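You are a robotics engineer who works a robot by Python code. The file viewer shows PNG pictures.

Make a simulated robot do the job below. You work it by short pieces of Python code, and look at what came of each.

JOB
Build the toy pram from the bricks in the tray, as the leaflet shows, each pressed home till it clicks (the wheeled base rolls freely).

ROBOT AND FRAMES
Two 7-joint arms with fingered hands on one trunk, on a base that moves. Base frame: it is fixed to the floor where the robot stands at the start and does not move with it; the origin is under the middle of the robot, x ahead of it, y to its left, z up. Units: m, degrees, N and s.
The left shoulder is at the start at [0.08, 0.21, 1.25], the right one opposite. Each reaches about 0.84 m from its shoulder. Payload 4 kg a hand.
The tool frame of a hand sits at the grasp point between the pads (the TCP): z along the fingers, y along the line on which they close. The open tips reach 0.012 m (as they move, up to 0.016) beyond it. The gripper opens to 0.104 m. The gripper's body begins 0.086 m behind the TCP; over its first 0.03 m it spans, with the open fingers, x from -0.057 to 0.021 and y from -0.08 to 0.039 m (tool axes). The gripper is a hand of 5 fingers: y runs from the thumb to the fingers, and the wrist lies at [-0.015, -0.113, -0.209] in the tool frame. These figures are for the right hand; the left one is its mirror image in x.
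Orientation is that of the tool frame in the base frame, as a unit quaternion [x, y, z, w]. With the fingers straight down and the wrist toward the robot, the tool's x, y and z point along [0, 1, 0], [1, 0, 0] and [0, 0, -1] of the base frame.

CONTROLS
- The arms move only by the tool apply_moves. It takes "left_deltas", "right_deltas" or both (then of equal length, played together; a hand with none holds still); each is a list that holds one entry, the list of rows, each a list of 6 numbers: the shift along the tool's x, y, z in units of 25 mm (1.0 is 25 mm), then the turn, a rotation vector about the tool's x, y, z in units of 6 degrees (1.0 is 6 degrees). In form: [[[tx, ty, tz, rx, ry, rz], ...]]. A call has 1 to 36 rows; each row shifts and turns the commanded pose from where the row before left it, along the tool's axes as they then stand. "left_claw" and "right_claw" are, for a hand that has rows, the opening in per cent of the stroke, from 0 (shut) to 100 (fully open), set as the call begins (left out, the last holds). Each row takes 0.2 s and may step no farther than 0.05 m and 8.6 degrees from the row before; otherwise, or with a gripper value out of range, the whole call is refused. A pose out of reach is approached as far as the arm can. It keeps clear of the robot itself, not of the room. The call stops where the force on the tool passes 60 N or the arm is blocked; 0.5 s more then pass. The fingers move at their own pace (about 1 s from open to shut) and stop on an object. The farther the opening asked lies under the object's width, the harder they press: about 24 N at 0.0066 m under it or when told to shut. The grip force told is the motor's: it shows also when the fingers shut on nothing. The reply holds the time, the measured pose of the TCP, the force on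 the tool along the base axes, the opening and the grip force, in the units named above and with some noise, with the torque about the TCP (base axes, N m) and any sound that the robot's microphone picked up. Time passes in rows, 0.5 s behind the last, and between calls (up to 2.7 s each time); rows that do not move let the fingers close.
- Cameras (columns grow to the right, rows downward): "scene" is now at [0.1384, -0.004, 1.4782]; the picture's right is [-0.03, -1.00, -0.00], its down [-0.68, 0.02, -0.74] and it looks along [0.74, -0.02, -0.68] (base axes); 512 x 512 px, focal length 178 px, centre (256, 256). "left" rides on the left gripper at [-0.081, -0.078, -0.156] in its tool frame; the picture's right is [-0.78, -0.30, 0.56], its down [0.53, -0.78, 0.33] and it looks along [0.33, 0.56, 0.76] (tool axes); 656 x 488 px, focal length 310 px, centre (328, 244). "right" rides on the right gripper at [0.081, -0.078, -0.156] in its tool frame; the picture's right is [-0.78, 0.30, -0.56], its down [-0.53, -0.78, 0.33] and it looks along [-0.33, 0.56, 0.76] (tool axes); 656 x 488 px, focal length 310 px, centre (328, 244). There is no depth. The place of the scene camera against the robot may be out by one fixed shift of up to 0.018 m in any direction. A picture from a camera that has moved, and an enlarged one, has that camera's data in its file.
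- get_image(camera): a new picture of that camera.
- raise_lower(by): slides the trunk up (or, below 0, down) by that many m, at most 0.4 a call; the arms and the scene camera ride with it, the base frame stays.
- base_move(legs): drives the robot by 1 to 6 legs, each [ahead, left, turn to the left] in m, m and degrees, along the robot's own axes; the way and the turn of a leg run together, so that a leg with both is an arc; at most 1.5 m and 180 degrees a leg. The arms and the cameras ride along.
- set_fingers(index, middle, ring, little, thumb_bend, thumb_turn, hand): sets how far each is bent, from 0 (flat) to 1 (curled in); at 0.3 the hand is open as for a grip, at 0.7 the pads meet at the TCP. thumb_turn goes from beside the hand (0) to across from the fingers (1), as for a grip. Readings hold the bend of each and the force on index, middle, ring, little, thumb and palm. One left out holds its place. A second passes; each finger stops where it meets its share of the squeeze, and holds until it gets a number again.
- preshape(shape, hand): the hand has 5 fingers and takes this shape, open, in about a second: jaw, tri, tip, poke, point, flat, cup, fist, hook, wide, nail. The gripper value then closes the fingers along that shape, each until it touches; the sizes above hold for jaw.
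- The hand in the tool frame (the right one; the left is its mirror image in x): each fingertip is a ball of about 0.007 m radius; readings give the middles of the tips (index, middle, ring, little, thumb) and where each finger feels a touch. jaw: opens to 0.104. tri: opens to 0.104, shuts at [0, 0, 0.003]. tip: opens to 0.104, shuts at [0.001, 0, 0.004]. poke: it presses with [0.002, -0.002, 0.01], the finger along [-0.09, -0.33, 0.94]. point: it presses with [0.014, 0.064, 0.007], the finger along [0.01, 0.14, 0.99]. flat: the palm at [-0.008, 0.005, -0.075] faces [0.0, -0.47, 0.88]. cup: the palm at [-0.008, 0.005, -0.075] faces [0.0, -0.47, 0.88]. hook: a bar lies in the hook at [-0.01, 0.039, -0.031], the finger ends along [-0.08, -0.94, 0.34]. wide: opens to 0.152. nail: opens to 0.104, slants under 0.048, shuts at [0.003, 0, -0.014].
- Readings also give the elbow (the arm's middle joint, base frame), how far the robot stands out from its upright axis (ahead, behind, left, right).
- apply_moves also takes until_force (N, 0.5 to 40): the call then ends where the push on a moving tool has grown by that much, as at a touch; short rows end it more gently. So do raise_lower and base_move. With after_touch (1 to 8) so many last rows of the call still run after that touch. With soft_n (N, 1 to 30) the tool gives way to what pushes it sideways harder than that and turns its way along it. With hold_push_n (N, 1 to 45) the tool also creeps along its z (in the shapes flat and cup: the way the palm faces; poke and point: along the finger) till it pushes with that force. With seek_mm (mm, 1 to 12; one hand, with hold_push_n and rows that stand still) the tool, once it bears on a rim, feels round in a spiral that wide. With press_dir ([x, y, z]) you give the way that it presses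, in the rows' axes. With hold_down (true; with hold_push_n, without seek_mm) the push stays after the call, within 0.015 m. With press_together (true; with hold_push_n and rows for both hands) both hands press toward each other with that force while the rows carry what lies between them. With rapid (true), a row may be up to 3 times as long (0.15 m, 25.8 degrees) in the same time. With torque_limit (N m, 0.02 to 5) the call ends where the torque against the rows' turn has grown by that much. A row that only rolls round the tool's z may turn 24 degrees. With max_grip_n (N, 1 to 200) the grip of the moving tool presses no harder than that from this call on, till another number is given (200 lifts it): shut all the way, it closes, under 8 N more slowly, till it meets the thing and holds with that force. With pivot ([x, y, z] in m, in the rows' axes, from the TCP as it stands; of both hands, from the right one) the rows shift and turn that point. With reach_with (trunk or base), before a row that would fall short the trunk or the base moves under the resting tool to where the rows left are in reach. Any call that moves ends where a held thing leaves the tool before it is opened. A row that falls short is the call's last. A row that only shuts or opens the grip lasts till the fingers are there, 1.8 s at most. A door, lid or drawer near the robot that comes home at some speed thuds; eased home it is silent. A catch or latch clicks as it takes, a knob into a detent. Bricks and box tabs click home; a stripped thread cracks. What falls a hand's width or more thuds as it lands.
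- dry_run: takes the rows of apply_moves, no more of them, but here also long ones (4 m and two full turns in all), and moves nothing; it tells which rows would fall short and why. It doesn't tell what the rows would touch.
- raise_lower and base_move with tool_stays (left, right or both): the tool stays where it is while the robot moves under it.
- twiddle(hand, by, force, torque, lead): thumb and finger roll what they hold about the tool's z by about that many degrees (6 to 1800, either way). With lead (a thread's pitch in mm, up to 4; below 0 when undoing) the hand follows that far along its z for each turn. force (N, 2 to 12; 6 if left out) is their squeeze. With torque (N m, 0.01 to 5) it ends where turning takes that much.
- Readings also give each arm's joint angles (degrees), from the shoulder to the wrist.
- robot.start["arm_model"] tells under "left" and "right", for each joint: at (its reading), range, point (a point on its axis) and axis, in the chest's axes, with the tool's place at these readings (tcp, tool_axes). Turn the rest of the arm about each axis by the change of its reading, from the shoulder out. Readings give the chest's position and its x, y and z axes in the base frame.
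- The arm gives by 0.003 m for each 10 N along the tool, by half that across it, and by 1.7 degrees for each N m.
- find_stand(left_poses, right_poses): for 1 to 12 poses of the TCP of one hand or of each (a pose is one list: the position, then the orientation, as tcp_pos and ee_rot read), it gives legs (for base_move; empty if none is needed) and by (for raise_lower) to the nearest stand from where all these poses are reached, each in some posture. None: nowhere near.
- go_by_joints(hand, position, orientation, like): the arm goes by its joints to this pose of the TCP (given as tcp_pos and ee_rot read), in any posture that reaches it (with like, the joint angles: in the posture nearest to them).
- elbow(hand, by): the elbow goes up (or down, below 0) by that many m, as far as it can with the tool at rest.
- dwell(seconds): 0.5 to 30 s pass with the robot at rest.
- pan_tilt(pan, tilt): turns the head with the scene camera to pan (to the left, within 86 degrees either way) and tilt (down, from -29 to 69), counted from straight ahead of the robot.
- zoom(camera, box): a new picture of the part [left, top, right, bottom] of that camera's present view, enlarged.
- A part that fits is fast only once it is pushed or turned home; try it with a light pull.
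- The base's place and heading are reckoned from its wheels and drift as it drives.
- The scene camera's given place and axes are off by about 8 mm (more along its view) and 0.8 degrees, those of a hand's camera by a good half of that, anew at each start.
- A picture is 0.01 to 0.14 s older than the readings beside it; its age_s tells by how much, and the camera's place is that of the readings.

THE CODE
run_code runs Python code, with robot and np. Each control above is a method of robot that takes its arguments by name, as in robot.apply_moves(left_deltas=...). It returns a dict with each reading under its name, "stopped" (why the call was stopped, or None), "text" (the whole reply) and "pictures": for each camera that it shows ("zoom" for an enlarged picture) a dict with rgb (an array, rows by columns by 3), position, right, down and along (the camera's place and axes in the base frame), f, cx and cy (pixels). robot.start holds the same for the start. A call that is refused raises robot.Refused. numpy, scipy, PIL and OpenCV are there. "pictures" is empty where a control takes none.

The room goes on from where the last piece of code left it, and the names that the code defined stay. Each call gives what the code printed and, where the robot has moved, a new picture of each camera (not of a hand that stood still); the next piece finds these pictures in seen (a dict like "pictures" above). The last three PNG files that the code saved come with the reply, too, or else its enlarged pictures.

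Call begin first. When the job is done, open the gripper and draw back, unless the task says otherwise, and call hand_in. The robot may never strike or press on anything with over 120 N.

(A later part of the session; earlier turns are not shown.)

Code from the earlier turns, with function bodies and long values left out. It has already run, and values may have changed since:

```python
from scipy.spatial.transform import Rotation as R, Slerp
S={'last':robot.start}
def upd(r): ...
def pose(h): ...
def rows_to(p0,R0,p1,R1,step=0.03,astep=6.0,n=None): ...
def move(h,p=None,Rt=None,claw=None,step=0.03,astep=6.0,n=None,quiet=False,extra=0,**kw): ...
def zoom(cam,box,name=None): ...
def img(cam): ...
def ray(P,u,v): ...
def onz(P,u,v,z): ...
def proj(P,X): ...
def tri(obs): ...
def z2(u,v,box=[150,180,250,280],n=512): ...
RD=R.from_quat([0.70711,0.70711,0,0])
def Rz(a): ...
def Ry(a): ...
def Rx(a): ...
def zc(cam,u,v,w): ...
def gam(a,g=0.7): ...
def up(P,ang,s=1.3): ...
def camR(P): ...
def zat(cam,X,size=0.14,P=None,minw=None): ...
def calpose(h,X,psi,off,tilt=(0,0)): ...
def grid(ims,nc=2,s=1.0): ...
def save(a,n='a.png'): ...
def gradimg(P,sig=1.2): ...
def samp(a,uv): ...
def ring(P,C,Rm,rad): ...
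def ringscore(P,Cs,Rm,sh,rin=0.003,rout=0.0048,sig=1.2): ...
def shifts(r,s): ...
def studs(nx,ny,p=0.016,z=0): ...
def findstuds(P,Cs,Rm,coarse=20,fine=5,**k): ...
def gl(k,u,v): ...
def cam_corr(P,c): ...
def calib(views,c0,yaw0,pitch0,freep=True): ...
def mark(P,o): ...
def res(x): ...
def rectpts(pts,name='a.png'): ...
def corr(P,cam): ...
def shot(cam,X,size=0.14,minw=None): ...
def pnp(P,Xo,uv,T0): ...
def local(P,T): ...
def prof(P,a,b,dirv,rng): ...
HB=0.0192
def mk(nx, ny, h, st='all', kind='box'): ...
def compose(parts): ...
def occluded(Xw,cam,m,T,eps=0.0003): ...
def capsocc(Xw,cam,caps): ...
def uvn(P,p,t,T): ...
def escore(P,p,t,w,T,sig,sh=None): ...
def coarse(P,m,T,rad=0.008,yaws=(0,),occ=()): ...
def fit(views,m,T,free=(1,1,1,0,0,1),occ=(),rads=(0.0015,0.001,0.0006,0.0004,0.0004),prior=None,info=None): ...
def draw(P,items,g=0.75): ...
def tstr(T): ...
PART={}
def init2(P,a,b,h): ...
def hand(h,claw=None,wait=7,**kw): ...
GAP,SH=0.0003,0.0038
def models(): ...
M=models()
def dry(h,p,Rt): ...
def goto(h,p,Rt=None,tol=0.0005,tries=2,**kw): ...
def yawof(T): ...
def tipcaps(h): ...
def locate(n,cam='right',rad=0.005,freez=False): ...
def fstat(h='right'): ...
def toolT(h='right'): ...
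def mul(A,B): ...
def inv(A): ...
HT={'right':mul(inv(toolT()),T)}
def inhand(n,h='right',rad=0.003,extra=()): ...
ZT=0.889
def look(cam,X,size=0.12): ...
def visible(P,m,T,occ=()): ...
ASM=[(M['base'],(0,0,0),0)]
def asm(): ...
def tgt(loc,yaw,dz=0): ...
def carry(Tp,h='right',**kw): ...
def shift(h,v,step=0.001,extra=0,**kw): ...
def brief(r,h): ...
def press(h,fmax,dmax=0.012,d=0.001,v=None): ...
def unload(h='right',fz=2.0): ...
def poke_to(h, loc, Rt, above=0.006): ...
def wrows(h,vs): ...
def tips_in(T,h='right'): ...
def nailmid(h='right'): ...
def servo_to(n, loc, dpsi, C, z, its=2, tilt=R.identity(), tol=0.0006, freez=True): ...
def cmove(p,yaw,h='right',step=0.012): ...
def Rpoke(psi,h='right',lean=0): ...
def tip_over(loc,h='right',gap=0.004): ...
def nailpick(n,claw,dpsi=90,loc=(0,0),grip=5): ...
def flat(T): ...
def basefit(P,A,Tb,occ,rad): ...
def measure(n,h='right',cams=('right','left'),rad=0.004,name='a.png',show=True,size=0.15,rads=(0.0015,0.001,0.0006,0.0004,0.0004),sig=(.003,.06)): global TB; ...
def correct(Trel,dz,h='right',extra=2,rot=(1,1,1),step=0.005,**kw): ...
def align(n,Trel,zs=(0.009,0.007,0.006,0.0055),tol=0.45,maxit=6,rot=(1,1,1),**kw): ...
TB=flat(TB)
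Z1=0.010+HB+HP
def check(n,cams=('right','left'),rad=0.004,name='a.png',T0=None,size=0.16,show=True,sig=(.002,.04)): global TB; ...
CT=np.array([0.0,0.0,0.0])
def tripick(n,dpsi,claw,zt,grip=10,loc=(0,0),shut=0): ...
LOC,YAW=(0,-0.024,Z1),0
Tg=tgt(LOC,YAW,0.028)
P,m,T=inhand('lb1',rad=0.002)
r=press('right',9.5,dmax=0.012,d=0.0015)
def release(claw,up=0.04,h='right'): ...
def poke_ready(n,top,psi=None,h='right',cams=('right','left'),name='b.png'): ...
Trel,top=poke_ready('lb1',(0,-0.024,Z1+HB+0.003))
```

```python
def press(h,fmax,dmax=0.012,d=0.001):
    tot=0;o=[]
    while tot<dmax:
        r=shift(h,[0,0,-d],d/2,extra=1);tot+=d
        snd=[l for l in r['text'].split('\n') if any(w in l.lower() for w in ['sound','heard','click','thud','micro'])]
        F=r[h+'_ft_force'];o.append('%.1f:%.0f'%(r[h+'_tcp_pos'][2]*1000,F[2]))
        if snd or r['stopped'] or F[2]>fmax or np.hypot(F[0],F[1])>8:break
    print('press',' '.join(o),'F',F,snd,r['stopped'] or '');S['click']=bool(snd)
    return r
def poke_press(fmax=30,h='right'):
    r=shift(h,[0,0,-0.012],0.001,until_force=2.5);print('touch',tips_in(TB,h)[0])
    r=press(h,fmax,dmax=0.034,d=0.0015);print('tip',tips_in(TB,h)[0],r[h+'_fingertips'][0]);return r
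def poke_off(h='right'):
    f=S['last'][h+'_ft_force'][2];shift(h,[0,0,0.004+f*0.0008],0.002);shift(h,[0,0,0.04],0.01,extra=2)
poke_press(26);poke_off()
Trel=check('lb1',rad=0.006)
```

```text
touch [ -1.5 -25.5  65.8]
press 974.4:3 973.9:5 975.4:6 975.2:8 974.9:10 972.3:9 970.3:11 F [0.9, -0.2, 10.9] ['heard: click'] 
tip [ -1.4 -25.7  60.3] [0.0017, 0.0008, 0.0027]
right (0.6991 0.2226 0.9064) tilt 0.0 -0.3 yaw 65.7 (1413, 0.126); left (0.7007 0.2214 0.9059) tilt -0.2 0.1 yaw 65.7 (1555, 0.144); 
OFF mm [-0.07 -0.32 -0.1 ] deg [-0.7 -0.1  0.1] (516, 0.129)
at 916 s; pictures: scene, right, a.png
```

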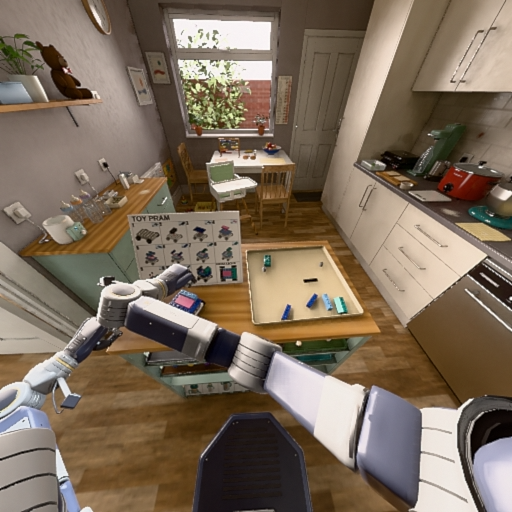

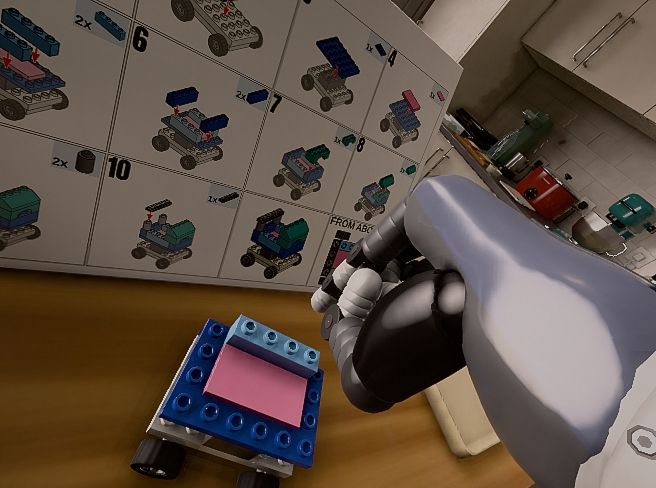

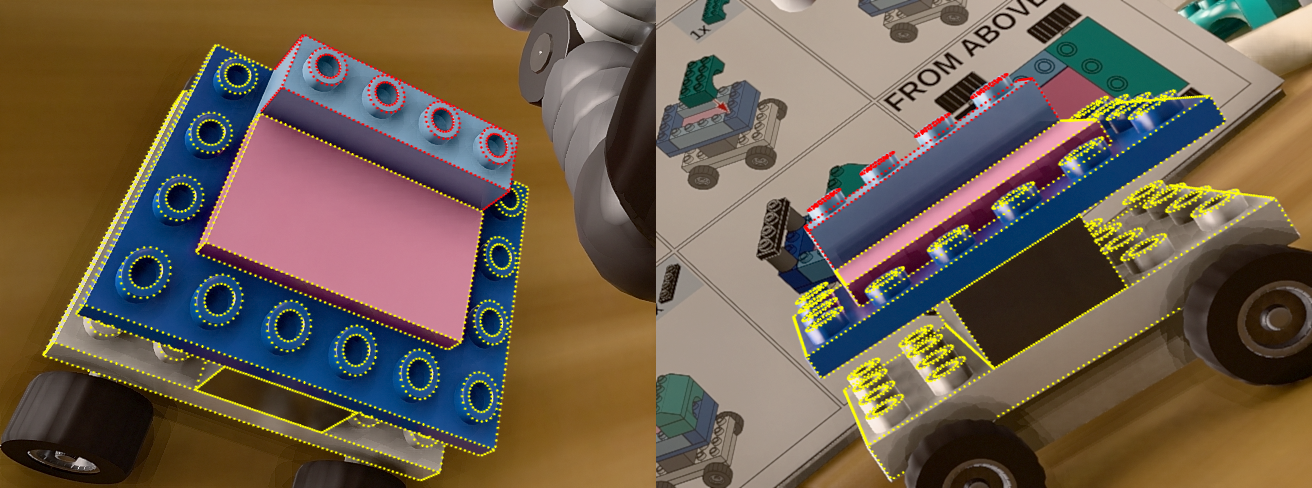

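```python
ASM.append((M['b14'],LOC,YAW))
move('right',[0.70,0.0,1.03],Rz(-35)*RD,quiet=True)
upd(robot.preshape(shape='tri',hand='right'))
P,m,T=tripick('lb2',-90,24,0.017,shut=5)
save(draw(P,[(m,T)]),'b.png')
LOC,YAW=(0,0.024,Z1),0
cmove([T[0][0],T[0][1],0.94],0,step=0.008)
cmove([0.70,-0.10,0.95],55,step=0.02)
cmove([0.68,0.09,0.98],66,step=0.02)
Tg=tgt(LOC,YAW,0.03);cmove(Tg[0],yawof(Tg));fstat()
P,m,T=inhand('lb2',rad=0.002)
carry(tgt(LOC,YAW,0.018),step=0.005)
Trel=measure('lb2',rad=0.005,show=False)
Trel=align('lb2',Trel,zs=(0.011,0.008,0.0065,0.006))
Trel=measure('lb2',rad=0.002)
```

```text
every row is in reach
lb2 (0.7085 -0.3083 0.8890) tilt 0.0 0.0 yaw 0.2 (285, 0.109)
lb2 (0.7082 -0.3088 0.8877) tilt 0.0 0.0 yaw 0.3 (291, 0.038)
  err [  1.6   1.  -14.9]
lb2 (0.7080 -0.3087 0.8884) tilt 0.0 0.0 yaw 0.2 (302, 0.107)
  err [-0.8  0.7 -0.3]
lb2 (0.7080 -0.3087 0.8884) tilt 0.0 0.0 yaw 0.3 (304, 0.073)
  err [-0.8  0.8 -4.2]
lb2 (0.7083 -0.3086 0.8876) tilt 0.0 0.0 yaw 0.2 (317, 0.104)
  err [ 0.2 -0.1 -0.4]
right t 928.8 pos [0.7095, -0.308, 0.9099] F [-0.3, 0.3, 0.0] w 0.0251 g 0.0 stop: 
lb2 (0.7072 -0.3074 0.8873) tilt 0.0 0.0 yaw 0.3 (283, 0.107)
tool in part [ 0.8  0.1 20.6]
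  fingers [2.4, 2.7, 0.1, 0.0, 5.0, 0.1] w 0.0113 g 5.2 tips [[9.0, 11.7, 4.1], [-7.8, 11.0, 4.3], [-0.6, -15.6, 3.2]]
  fingers [4.8, 5.2, 0.0, 0.0, 9.9, 0.0] w 0.0102 g 9.3 tips [[7.5, 12.3, 4.5], [-8.6, 10.6, 3.5], [-0.4, -14.8, 3.0]]
lb2 (0.7079 -0.3055 0.8885) tilt 0.0 0.0 yaw -4.0 (216, 0.104)
[[  8.1 -13.1  11.4]
 [ -8.1 -12.6  12.4]
 [ -1.9  13.3  13.1]]
right t 935.2 pos [0.7097, -0.3077, 0.9166] F [1.3, 0.0, 0.2] w 0.0102 g 10.0 stop: 
held (0.7096 -0.3056 0.8992) tilt 2.3 -0.5 yaw -4.0 (242, 0.104) in tool [ 0.5 -1.8 16.2]
  fingers [4.5, 6.0, 0.1, 0.0, 10.6, 0.0] w 0.0101 g 10.3 tips [[9.3, 10.5, 3.6], [-9.0, 10.3, 4.4], [-0.4, -14.8, 3.0]]
held (0.6787 0.2330 0.9706) tilt -1.3 0.9 yaw 66.4 (262, 0.048) in tool [ 0.8 -2.1 16. ]
OFF mm [ 0.25  0.82 15.9 ] deg [ 1.4 -1.2 -0.4] (403, 0.106) in tool [ 1.2 -2.2 15.8]
OFF mm [ 0.46 -0.76 11.23] deg [ 0.  -0.4 -0.1] (514, 0.109) in tool [ 1.3 -2.5 15.4]
OFF mm [-0.07 -1.09  8.06] deg [-0.3  0.1  0. ] (473, 0.102) in tool [ 1.1 -2.1 15.9]
OFF mm [-0.24 -1.01  6.49] deg [-1.   0.6  0.2] (493, 0.106) in tool [ 0.7 -2.2 15.6]
OFF mm [-1.28  0.53  5.59] deg [0.3 1.  0.1] (480, 0.102) in tool [ 0.6 -2.2 15.6]
OFF mm [-0.65  0.47  6.95] deg [0.1 0.3 0.2] (480, 0.104) in tool [ 0.6 -2.2 15.7]
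OFF mm [1.14 0.04 5.41] deg [-0.3 -0.1  0.1] (488, 0.103) in tool [ 0.6 -2.2 15.6]
right (0.6990 0.2233 0.9056) tilt 0.2 -0.4 yaw 65.8 (898, 0.132); left (0.7005 0.2219 0.9059) tilt -0.2 0.1 yaw 65.8 (1337, 0.151); 
OFF mm [1.14 0.04 5.42] deg [-0.3 -0.1  0.1] (488, 0.105) in tool [ 0.6 -2.2 15.6]
at 953 s; pictures: scene, right, b.png, a.png
```

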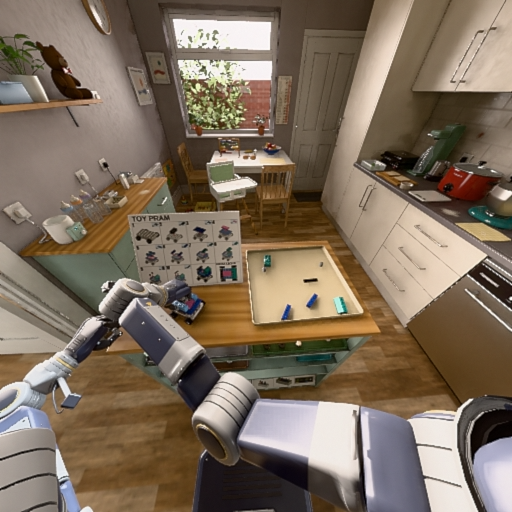

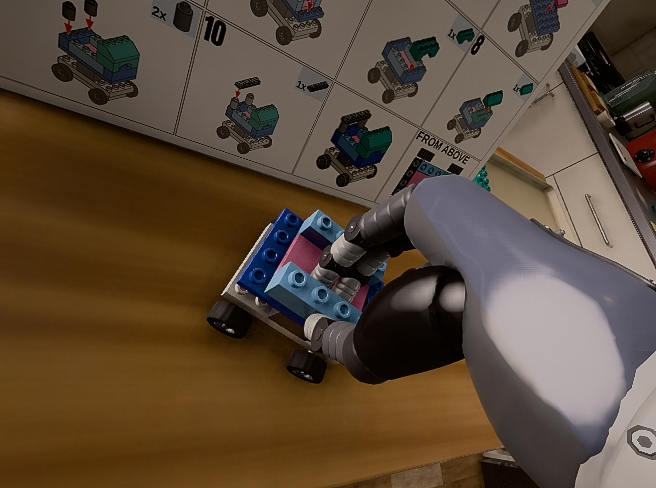

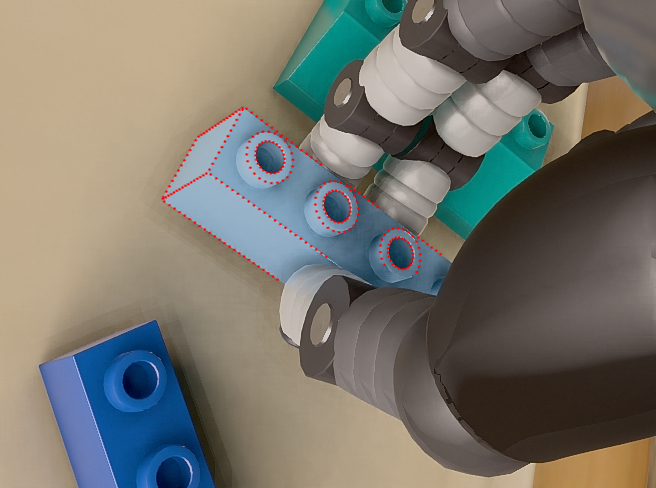

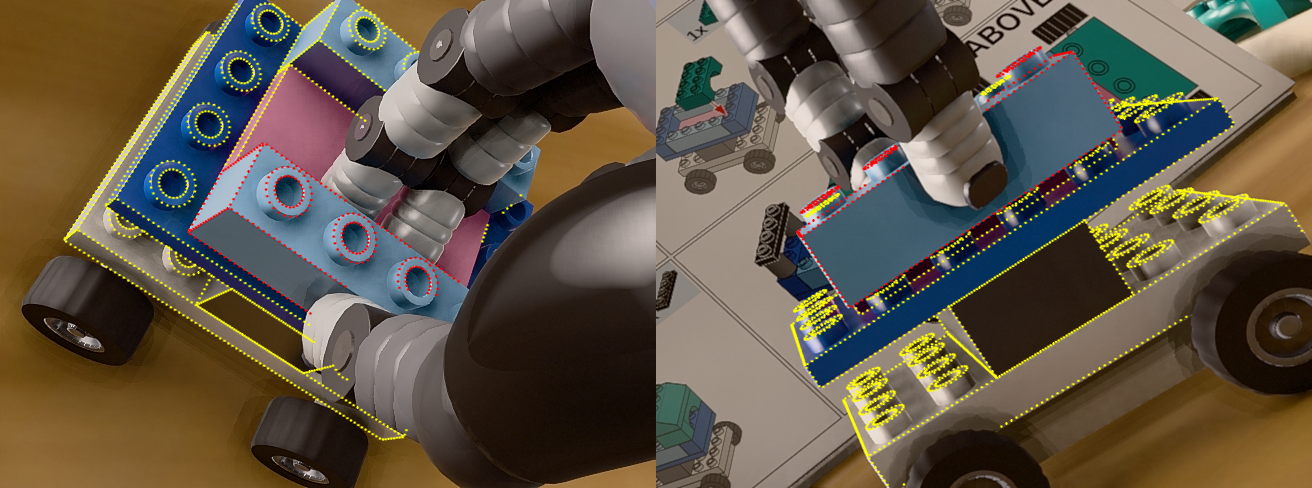

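```python
def nudge(n,Trel,tol=0.55,its=6,h='right',**kw):
    for i in range(its):
        e=np.array(LOC[:2])-Trel[0][:2]
        if np.abs(e).max()*1000<tol:break
        shift(h,TB[1].apply(np.r_[e*0.5,0]),0.001,extra=3);Trel=measure(n,h=h,rad=0.002,show=False,**kw)
    return Trel
Trel=nudge('lb2',Trel)
r=shift('right',[0,0,-0.009],0.0005,until_force=3);brief(r,'right');fstat()
Trel=measure('lb2',rad=0.002)
```

```text
OFF mm [ 0.47 -0.49  5.54] deg [-0.2 -0.2  0.1] (496, 0.106) in tool [ 0.5 -2.1 15.6]
right t 956.3 pos [0.6791, 0.2318, 0.9619] F [0.4, -0.4, 0.4] w 0.0111 g 10.1 stop: stopped in row 10 (right hand): the force on the tool changed by as much as was asked; the commanded pose now 
  fingers [4.1, 6.4, 0.1, 0.0, 10.3, 0.1] w 0.0111 g 10.1 tips [[9.7, 11.7, 4.3], [-9.0, 10.4, 3.6], [-0.4, -14.8, 3.0]]
right (0.6980 0.2240 0.9069) tilt 0.2 -0.4 yaw 66.1 (888, 0.135); left (0.7009 0.2223 0.9060) tilt -0.2 0.1 yaw 66.2 (1251, 0.141); 
OFF mm [ 0.09 -0.01  3.34] deg [-0.3 -0.3  0.1] (483, 0.105) in tool [ 0.7 -2.  15.3]
at 956 s; pictures: scene, a.png
```

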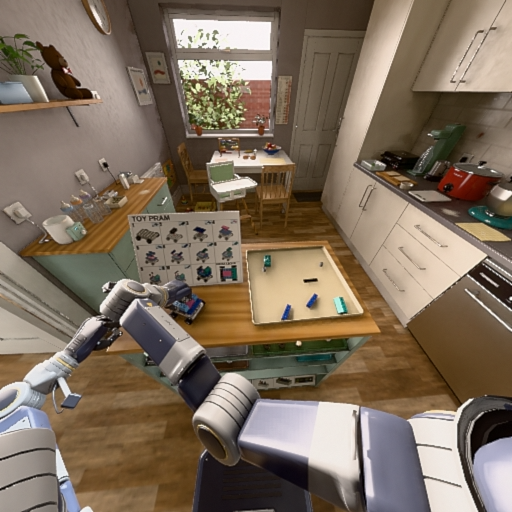

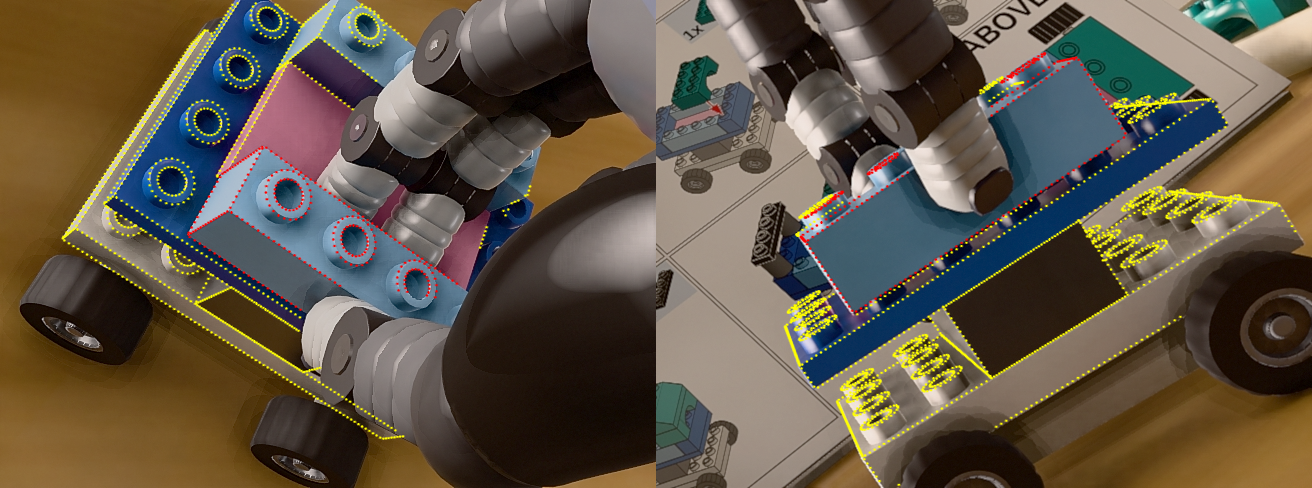

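```python
r=press('right',6,dmax=0.008,d=0.0015)
release(21)
Trel,top=poke_ready('lb2',(0,0.024,Z1+HB))
if np.abs(Trel[0][:2]-LOC[:2]).max()<0.0008 and Trel[0][2]-LOC[2]<0.0037:
    poke_press(24);poke_off()
    Trel=check('lb2',rad=0.006)
```

```text
press 961.2:3 960.9:5 960.7:6 961.4:7 F [-0.4, 0.1, 7.3] [] 
right t 961.9 pos [0.6776, 0.2313, 0.9617] F [0.5, -0.1, 0.4] w 0.0089 g 9.8 stop: 
right (0.6985 0.2226 0.9071) tilt 0.4 -0.3 yaw 65.8 (1224, 0.136); left (0.7006 0.2224 0.9060) tilt -0.3 0.1 yaw 65.8 (1343, 0.139); 
OFF mm [0.03 0.05 2.77] deg [ 0.7 -0.4 -0. ] (649, 0.105)
right (0.6993 0.2227 0.9070) tilt 0.4 -0.3 yaw 65.7 (1190, 0.136); left (0.7005 0.2224 0.9060) tilt -0.2 0.1 yaw 65.8 (1355, 0.145); 
OFF mm [-0.01  0.1   2.78] deg [ 0.6 -0.4  0.1] (542, 0.11)
tip [ 0.8 25.6 67.3] want [ 0.     24.     57.5717]
touch [ 0.1 24.6 66. ]
press 975.5:2 974.5:4 975.2:6 973.1:8 974.8:8 972.5:8 971.9:9 F [0.0, 0.3, 8.9] ['heard: click'] 
tip [ 0.6 24.  62.4] [0.0029, 0.002, 0.002]
right (0.6987 0.2217 0.9076) tilt 0.2 -0.3 yaw 65.6 (1231, 0.128); left (0.6998 0.2209 0.9060) tilt -0.1 0.1 yaw 65.6 (1390, 0.146); 
OFF mm [-0.05  0.03 -0.09] deg [-0.1 -0.   0. ] (583, 0.082)
at 986 s; pictures: scene, right, b.png, a.png
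```

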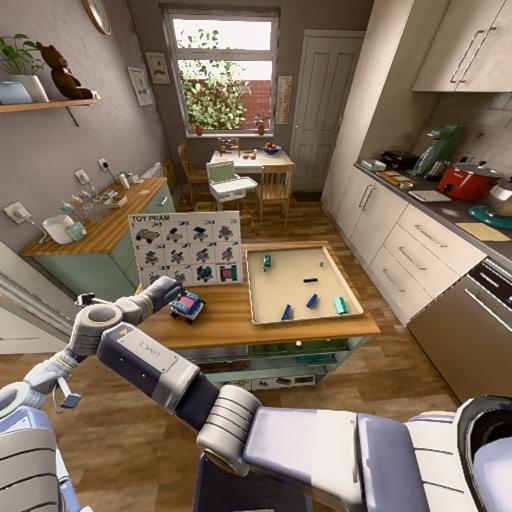

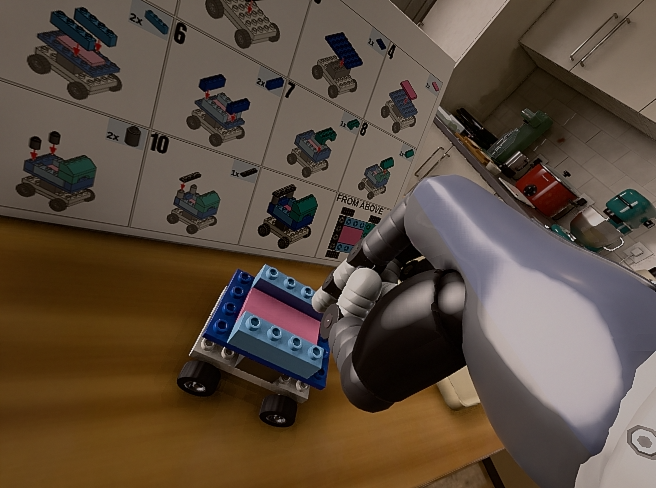

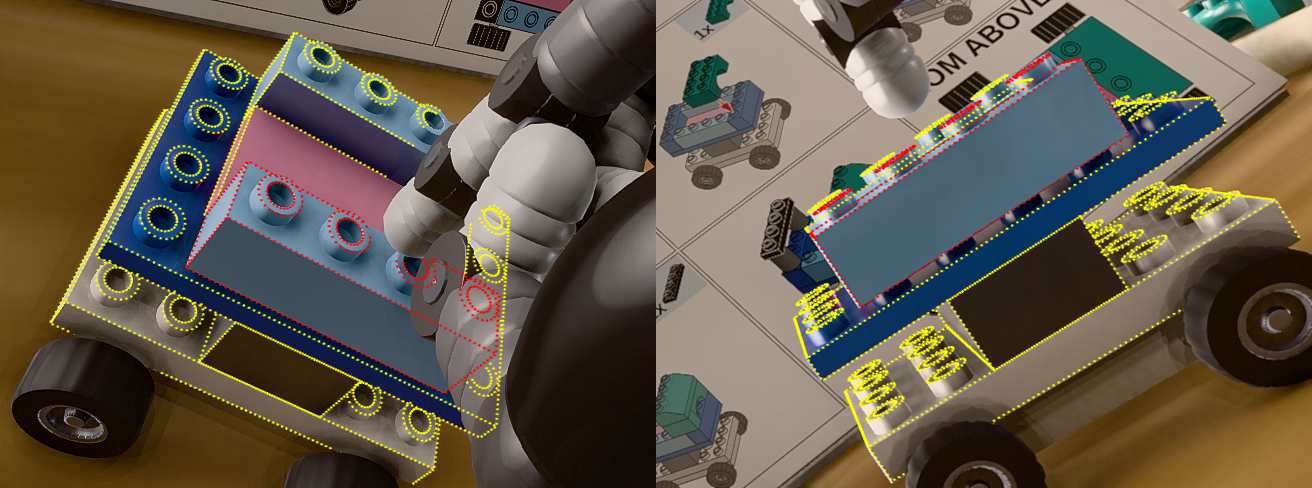

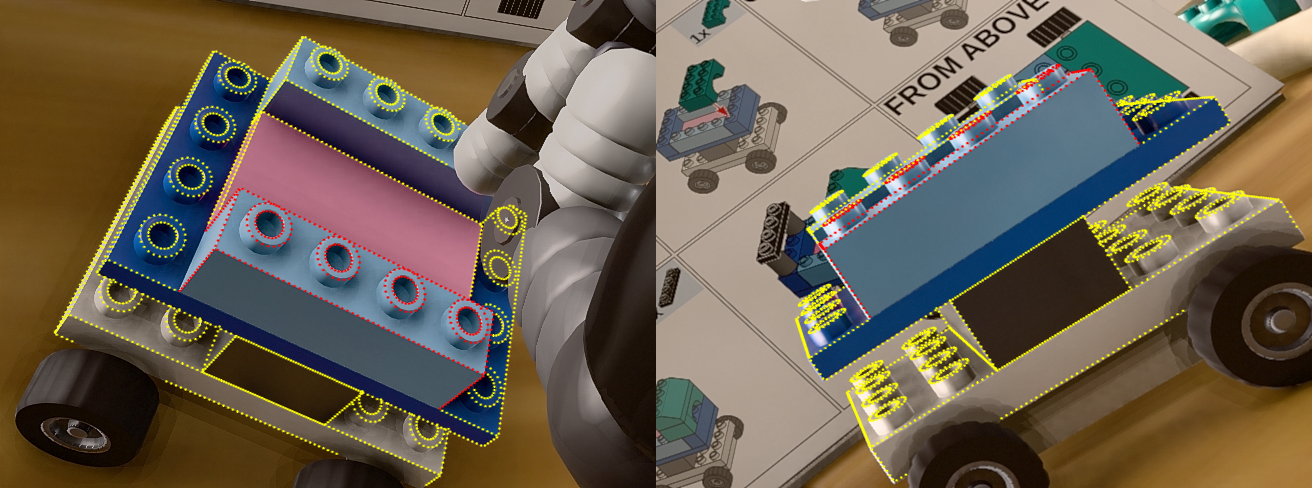

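```python
ASM.append((M['b14'],LOC,YAW))
Q=S['views'][1]
for uv in [(313,440),(625,320)]:
    o,d=ray(Q,*uv);print('hub',(o+d*(0.0455-o[1])/d[1])*1000)
move('right',[0.70,0.0,1.03],Rz(10)*RD,quiet=True)
upd(robot.preshape(shape='tri',hand='right'))
PART['db1']=('b14',(np.array([0.668,-0.139,ZT]),Rz(-19)))
P,m,T=tripick('db2',90,25,0.0175,shut=5,grip=8)
P1_=corr(img('right'),'right')
save(grid([draw(P,[(m,T)]),draw(P1_,[(M['b14'],PART['db1'][1])])]))
```

```text
hub [29.1264 45.5     3.7611]
hub [-32.8377  45.5     -7.7492]
every row is in reach
db2 (0.7173 -0.2522 0.8890) tilt 0.0 0.0 yaw -42.6 (308, 0.108)
db2 (0.7175 -0.2522 0.8886) tilt 0.0 0.0 yaw -42.6 (309, 0.108)
  err [  1.5   0.4 -14.1]
db2 (0.7178 -0.2515 0.8887) tilt 0.0 0.0 yaw -42.5 (348, 0.112)
  err [ 0.3 -0.2 -0. ]
db2 (0.7178 -0.2515 0.8886) tilt 0.0 0.0 yaw -42.6 (348, 0.108)
  err [ 0.4 -0.2 -4.2]
db2 (0.7172 -0.2516 0.8880) tilt 0.0 0.0 yaw -42.5 (327, 0.112)
  err [-0.8 -0.2  0.1]
right t 997.8 pos [0.7187, -0.2519, 0.9086] F [-0.2, 0.3, 0.3] w 0.0266 g 0.0 stop: 
db2 (0.7166 -0.2515 0.8889) tilt 0.0 0.0 yaw -42.6 (305, 0.109)
tool in part [ 1.  -0.  20.2]
  fingers [3.3, 2.3, 0.0, 0.0, 5.4, 0.0] w 0.0098 g 4.7 tips [[9.1, 12.2, 4.5], [-7.6, 13.0, 4.1], [0.2, -13.9, 2.4]]
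  fingers [4.8, 3.1, 0.1, 0.1, 7.8, 0.1] w 0.01 g 8.0 tips [[9.1, 12.2, 4.5], [-9.8, 12.9, 4.0], [0.2, -13.9, 2.4]]
db2 (0.7168 -0.2516 0.8889) tilt 0.0 0.0 yaw -39.7 (219, 0.142)
[[ -7.6  13.   12.7]
 [ 11.3  12.7  13.3]
 [ -0.1 -13.5  15. ]]
right t 1003.9 pos [0.7168, -0.2516, 0.9187] F [0.3, -0.7, -1.2] w 0.01 g 8.2 stop: 
held (0.7171 -0.2514 0.9012) tilt -2.1 -1.3 yaw -40.3 (249, 0.104) in tool [ 0.7 -1.2 17.2]
at 1004 s; pictures: scene, right, a.png
```

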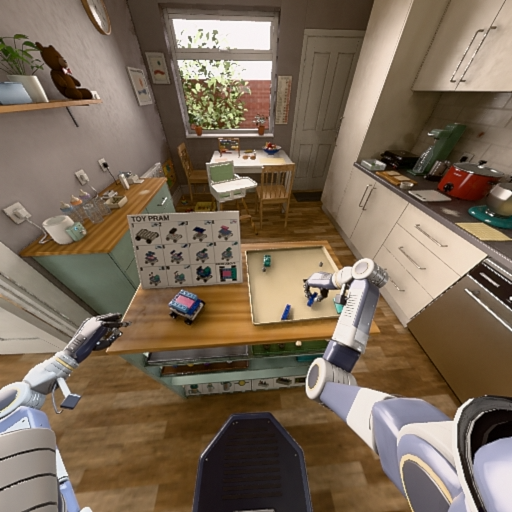

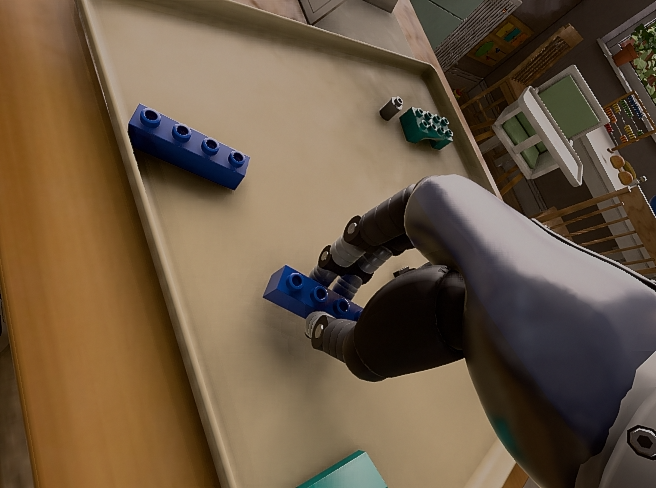

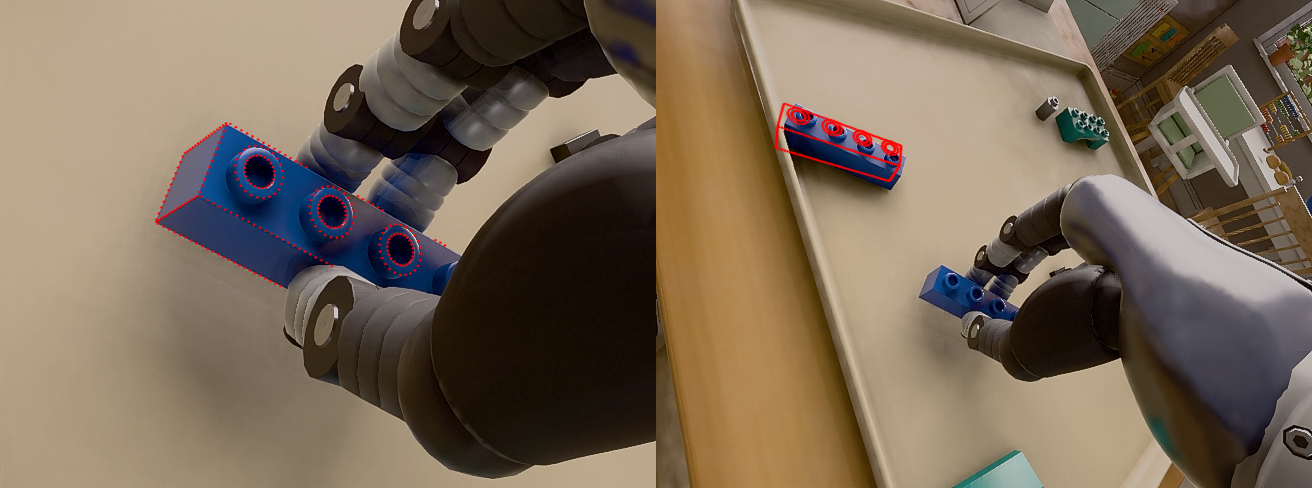

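```python
PART['db1']=('b14',init2(P1_,(150,117),(237,158),HB+SH));print(tstr(PART['db1'][1]))
PART['r1']=('rnd',(np.r_[onz(P1_,398,102,ZT+HB+SH)[:2],ZT],Rz(0)));print(tstr(PART['r1'][1]))
LOC,YAW=(0.040,0,Z1),-90
cmove([T[0][0],T[0][1],0.945],-40,step=0.008)
cmove([0.70,0.05,0.99],-24,step=0.02)
Tg=tgt(LOC,YAW,0.045);cmove(Tg[0],yawof(Tg),step=0.02);fstat()
P,m,T=inhand('db2',rad=0.002)
carry(tgt(LOC,YAW,0.032),step=0.005)
Trel=measure('db2',rad=0.005,size=0.17)
```

```text
(0.6696 -0.1425 0.8890) tilt 0.0 0.0 yaw -28.0
(0.8836 -0.0789 0.8890) tilt 0.0 0.0 yaw 0.0
  fingers [5.1, 2.7, 0.0, 0.0, 7.8, 0.0] w 0.0101 g 8.2 tips [[9.0, 11.4, 3.9], [-7.7, 12.6, 4.1], [0.2, -13.9, 2.4]]
held (0.7112 0.2558 0.9895) tilt -0.4 0.9 yaw -23.0 (242, 0.106) in tool [ 1.5 -2.4 16.4]
right (0.6986 0.2226 0.9065) tilt 0.1 -0.2 yaw 65.5 (1186, 0.062); left (0.6998 0.2195 0.9064) tilt -0.1 -0.0 yaw 65.2 (1580, 0.128); 
OFF mm [ 1.6   0.97 30.8 ] deg [ 0.8 -1.4  1.2] (272, 0.077) in tool [ 1.1 -1.2 17.2]
at 1014 s; pictures: scene, right, a.png
```

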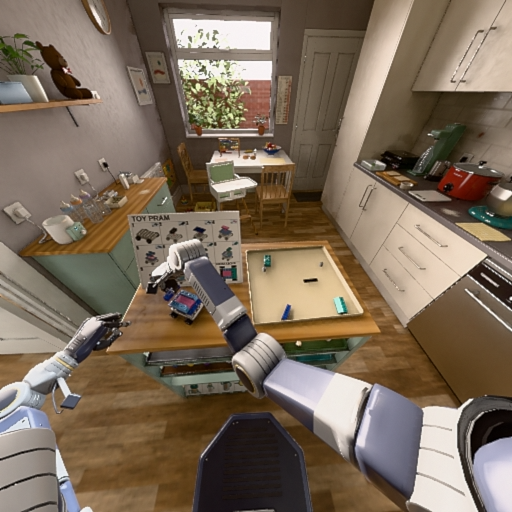

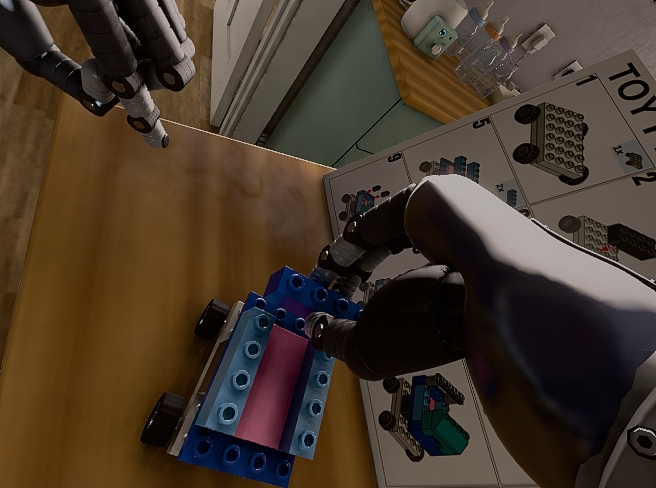

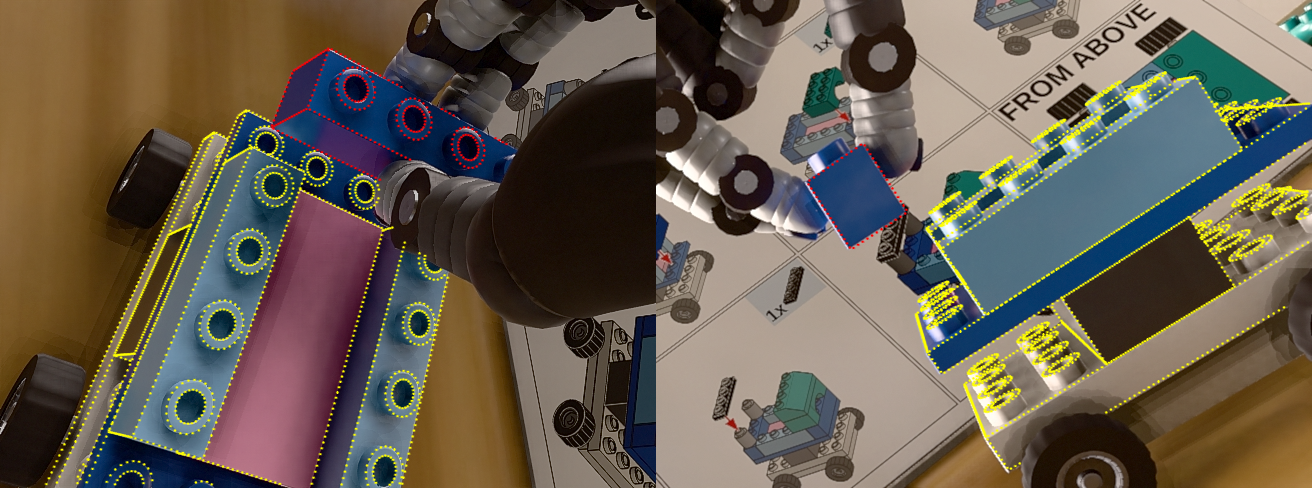

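```python
L0=LOC;LOC=(L0[0]+0.0025,L0[1],L0[2])
correct(Trel,0.023);Trel=measure('db2',rad=0.002,size=0.17,show=False)
correct(Trel,0.013,step=0.002,until_force=2);Trel=measure('db2',rad=0.002,size=0.17,show=False)
LOC=L0
Trel=align('db2',Trel,zs=(0.009,0.007,0.006,0.0055),size=0.17,maxit=4)
Trel=nudge('db2',Trel,size=0.17)
r=shift('right',[0,0,-0.007],0.0005,until_force=2);brief(r,'right');fstat()
Trel=measure('db2',rad=0.003,size=0.17)
```

```text
OFF mm [-0.15 -0.46 22.06] deg [0.4 0.3 0.3] (284, 0.129) in tool [ 1.1 -1.2 17.1]
OFF mm [ 0.28  1.41 13.86] deg [ 0.  -0.3 -0.7] (424, 0.133) in tool [ 1.3 -1.2 17.1]
OFF mm [0.4  0.33 9.55] deg [-0.1 -0.7 -1.3] (419, 0.131) in tool [ 1.6 -0.9 17.1]
OFF mm [-0.85  0.05  6.57] deg [0.1 1.8 0.2] (390, 0.131) in tool [ 1.5 -1.8 16.9]
OFF mm [ 0.1  -0.47  5.94] deg [-0.3 -0.6 -0.1] (391, 0.13) in tool [ 1.3 -1.3 17.2]
OFF mm [ 0.24 -0.21  5.23] deg [-0.   1.   0.2] (374, 0.135) in tool [ 1.4 -1.8 17.2]
right t 1022.0 pos [0.7168, 0.2588, 0.9642] F [0.2, -0.2, 0.2] w 0.0106 g 7.9 stop: stopped in row 8 (right hand): the force on the tool changed by as much as was asked; the commanded pose now l
  fingers [5.5, 2.9, 0.0, 0.1, 8.4, 0.0] w 0.0106 g 7.9 tips [[9.9, 11.4, 4.2], [-8.9, 13.9, 4.3], [-0.4, -13.0, 3.1]]
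right (0.6988 0.2209 0.9074) tilt 0.1 -0.1 yaw 65.4 (998, 0.057); left (0.6980 0.2205 0.9068) tilt -0.1 0.1 yaw 65.2 (1446, 0.141); 
OFF mm [ 0.45 -0.3   4.52] deg [-0.1  1.8  2.5] (397, 0.127) in tool [ 0.9 -1.7 16.9]
at 1022 s; pictures: scene, right, a.png
```

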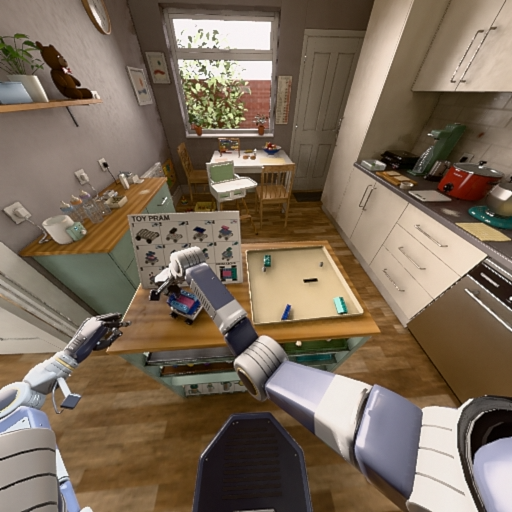

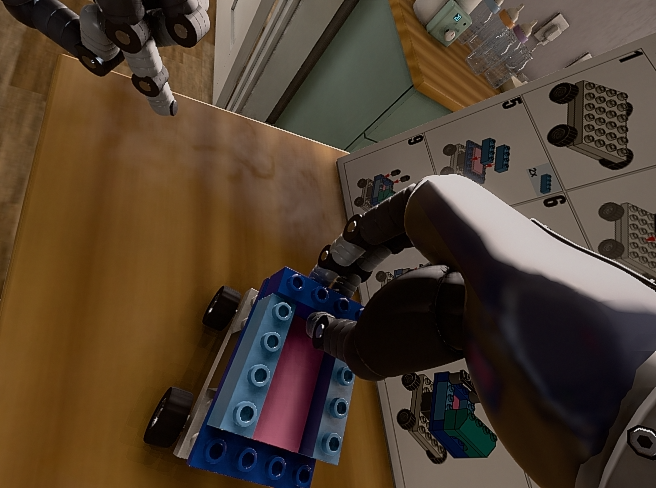

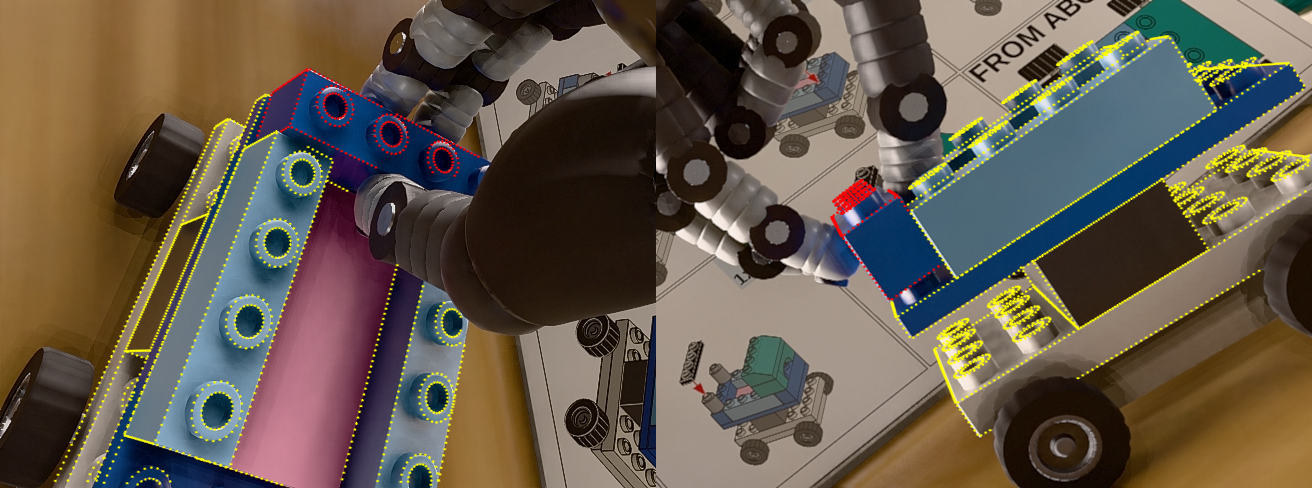

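```python
print(S['last']['right_joint angles'])
Trel=align('db2',Trel,zs=(0.0048,0.0045),size=0.17,maxit=3)
def settle(n,Trel,zgoal=3.45,h='right',its=8,fmax=2.5,**kw):
    for i in range(its):
        off=(Trel[0]-LOC)*1000;ro=(Trel[1]*Rz(-YAW)).as_rotvec(degrees=True)
        if off[2]<zgoal or S['last'][h+'_ft_force'][2]>fmax:break
        if np.abs(off[:2]).max()>0.9 or (abs(ro[2])>1.2 and M[PART[n][0]]['kind']!='round'): correct(Trel,max(off[2],4.2)/1000,h=h,rot=(1,1,M[PART[n][0]]['kind']!='round'))
        else: shift(h,TB[1].apply(np.r_[-off[:2]*0.0003,-0.0007]),0.001,extra=2)
        Trel=measure(n,h=h,rad=0.002,show=False,**kw);print('   F',S['last'][h+'_ft_force'],'base tilt',TB[1].as_euler('xyz',degrees=True)[:2].round(1))
    return Trel
Trel=settle('db2',Trel,size=0.17)
Trel=measure('db2',rad=0.002,size=0.17)
```

```text
[-47.0, 56.0, 8.5, 50.8, 6.9, -70.2, -23.1]
OFF mm [ 1.86 -0.68  4.93] deg [-0.  -1.3 -0. ] (403, 0.137) in tool [ 1.  -1.2 17.1]
OFF mm [1.18 0.02 4.75] deg [-0.3  1.6  0.2] (396, 0.125) in tool [ 1.1 -1.9 16.6]
OFF mm [0.73 0.18 5.01] deg [1.  4.1 0.3] (242, 0.136) in tool [ 1.8 -2.9 16.5]
OFF mm [1.75 0.12 4.91] deg [0.8 4.8 2.3] (260, 0.13) in tool [ 1.8 -2.  16.4]
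   F [0.5, 0.1, 2.2] base tilt [ 0.1 -0. ]
OFF mm [ 2.61 -0.01  4.89] deg [-0.  -1.3 -1.7] (276, 0.126) in tool [ 1.4 -1.4 16.4]
   F [0.1, -0.5, 3.1] base tilt [0.1 0.1]
right (0.6958 0.2149 0.9064) tilt 0.1 0.1 yaw 65.5 (1007, 0.127); left (0.6963 0.2132 0.9065) tilt -0.1 -0.0 yaw 65.7 (1410, 0.128); 
OFF mm [ 2.55 -0.27  4.97] deg [-0.3 -2.  -4.7] (441, 0.131) in tool [ 1.1 -1.4 16.4]
at 1026 s; pictures: scene, right, a.png
```

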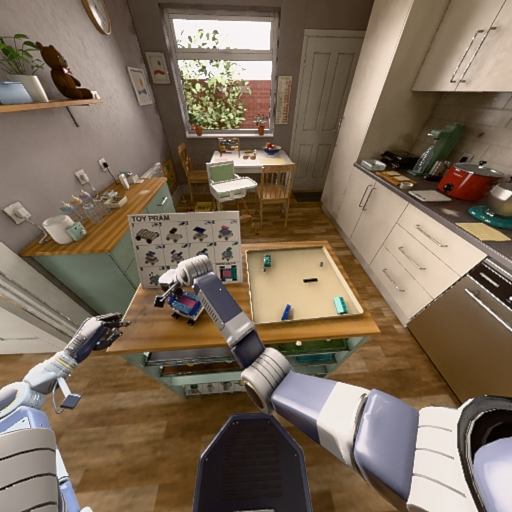

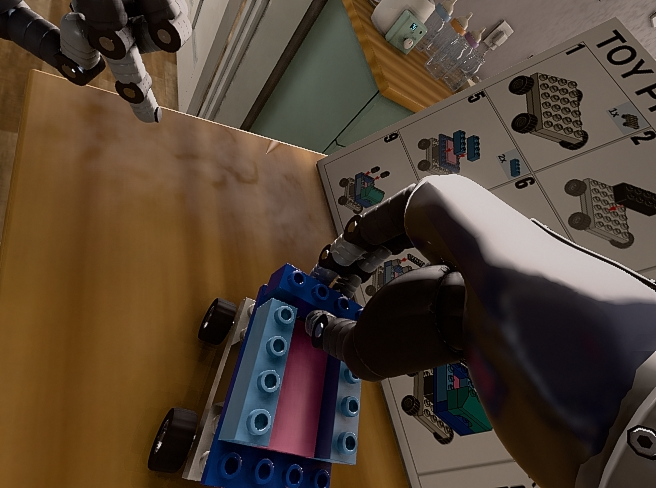

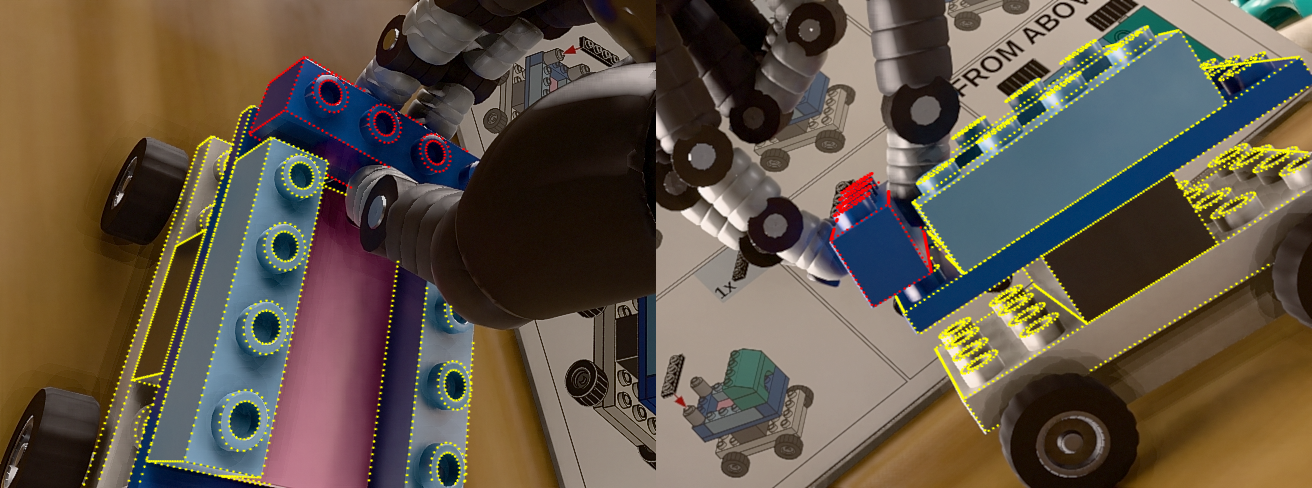

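```python
shift('right',[0,0,0.007],0.001,extra=2)
_vis2=visible
def visible(P,m,T,occ=()):
    p,t,w=_vis2(P,m,T,occ)
    if len(p):
        c=T[1].inv().apply(P['position']-T[0])-p.mean(0)
        if c[2]/np.linalg.norm(c)<0.42 and m['kind']!='round':
            # grazing view: leave out the stud circles
            ax=(np.abs(t).max(1)>0.9999)&(w>0.9);st=m['studs']
            if len(st):
                d=np.linalg.norm(p[:,None]-st[None],axis=2).min(1);ok=d>0.005
                return p[ok],t[ok],w[ok]
    return p,t,w
def measure(n,h='right',cams=('right','left'),rad=0.004,name='a.png',show=True,size=0.17,rads=(0.0015,0.001,0.0006,0.0004,0.0004),sig=(.003,.06),search=False):
    global TB
    m=M[PART[n][0]];A=asm();Tt=toolT(h);T=mul(Tt,HT[h]);views=[];Trel=None;o=''
    for c in cams:
        P=look(c,0.5*(TB[0]+[0,0,LOC[2]*0.7])+0.5*T[0],size)
        Tb=TB if Trel is None else (TB[0]+S.get('dTB'+c,0),TB[1])
        Th=T if Trel is None else mul(Tb,Trel)
        Tb=basefit(P,A,Tb,[(m,Th)],rad);o+='%s %s %s; '%(c,tstr(Tb),S['fit'])
        if Trel is None:
            TB=Tb;P2=look(c,T[0]+[0,0,m['h']/2],0.085 if m['a']<0.04 else 0.13)
            if search: T=coarse(P2,m,T,0.002,(-4,-3,-2,-1,0,1,2,3,4) if m['kind']!='round' else (0,),occ=[(A,Tb)])
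            T=fit([P2],m,T,(1,1,1,1,1,m['kind']!='round'),occ=[(A,Tb)],prior=[sig[0]]*3+[sig[1]]*3,rads=rads);f1=S['fit']
            Trel=mul(inv(Tb),T);P=P2
        else: S['dTB'+c]=Tb[0]-TB[0]
        Q=local(P,Tb);Q['caps']=[(Tb[1].inv().apply(C-Tb[0]),r) for C,r in P['caps']];views.append(Q)
    I=(np.zeros(3),R.identity());T1=Trel
    if len(cams)>1:Trel=fit(views,m,Trel,(1,1,1,0,0,0),occ=[(A,I)],prior=[0.002]*3+[1]*3,rads=(0.001,0.0006,0.0004))
    HT[h]=mul(inv(Tt),mul(TB,Trel));S['Tt']=Tt
    off=(Trel[0]-LOC)*1000;rot=(Trel[1]*Rz(-YAW)).as_rotvec(degrees=True)
    if show:print(o)
    print('OFF',off.round(2),'deg',rot.round(1),'(one cam',((T1[0]-LOC)*1000).round(1),f1,') in tool',(HT[h][0]*1000).round(1),(HT[h][1].as_euler('xyz',degrees=True)).round(1))
    if show: save(grid([draw(Q,[(m,Trel),(A,I)]) for Q in views],len(views)),name)
    S['views']=views
    return Trel
Trel=measure('db2',rad=0.004,search=True,show=False);Trel=measure('db2',rad=0.002);fstat()
```

```text
OFF [ 1.62 -0.54  9.49] deg [-0.3 -2.2 -3.7] (one cam [ 1.4 -0.3  9.9] (248, 0.103) ) in tool [ 0.9 -1.9 17.3] [175.1  -0.4 176.8]
right (0.6954 0.2153 0.9068) tilt 0.1 0.1 yaw 65.4 (1021, 0.128); left (0.6941 0.2144 0.9068) tilt 0.2 -0.0 yaw 65.0 (749, 0.122); 
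OFF [ 1.66 -0.52  9.63] deg [-0.4 -2.6 -3.9] (one cam [ 1.5 -0.4  9.9] (247, 0.088) ) in tool [ 0.9 -1.8 17.2] [175.5  -0.3 177. ]
  fingers [4.9, 2.8, 0.0, 0.0, 7.7, 0.0] w 0.0104 g 8.0 tips [[9.5, 12.1, 4.7], [-9.0, 13.0, 3.7], [0.0, -14.0, 3.1]]
at 1028 s; pictures: scene, right, a.png
```

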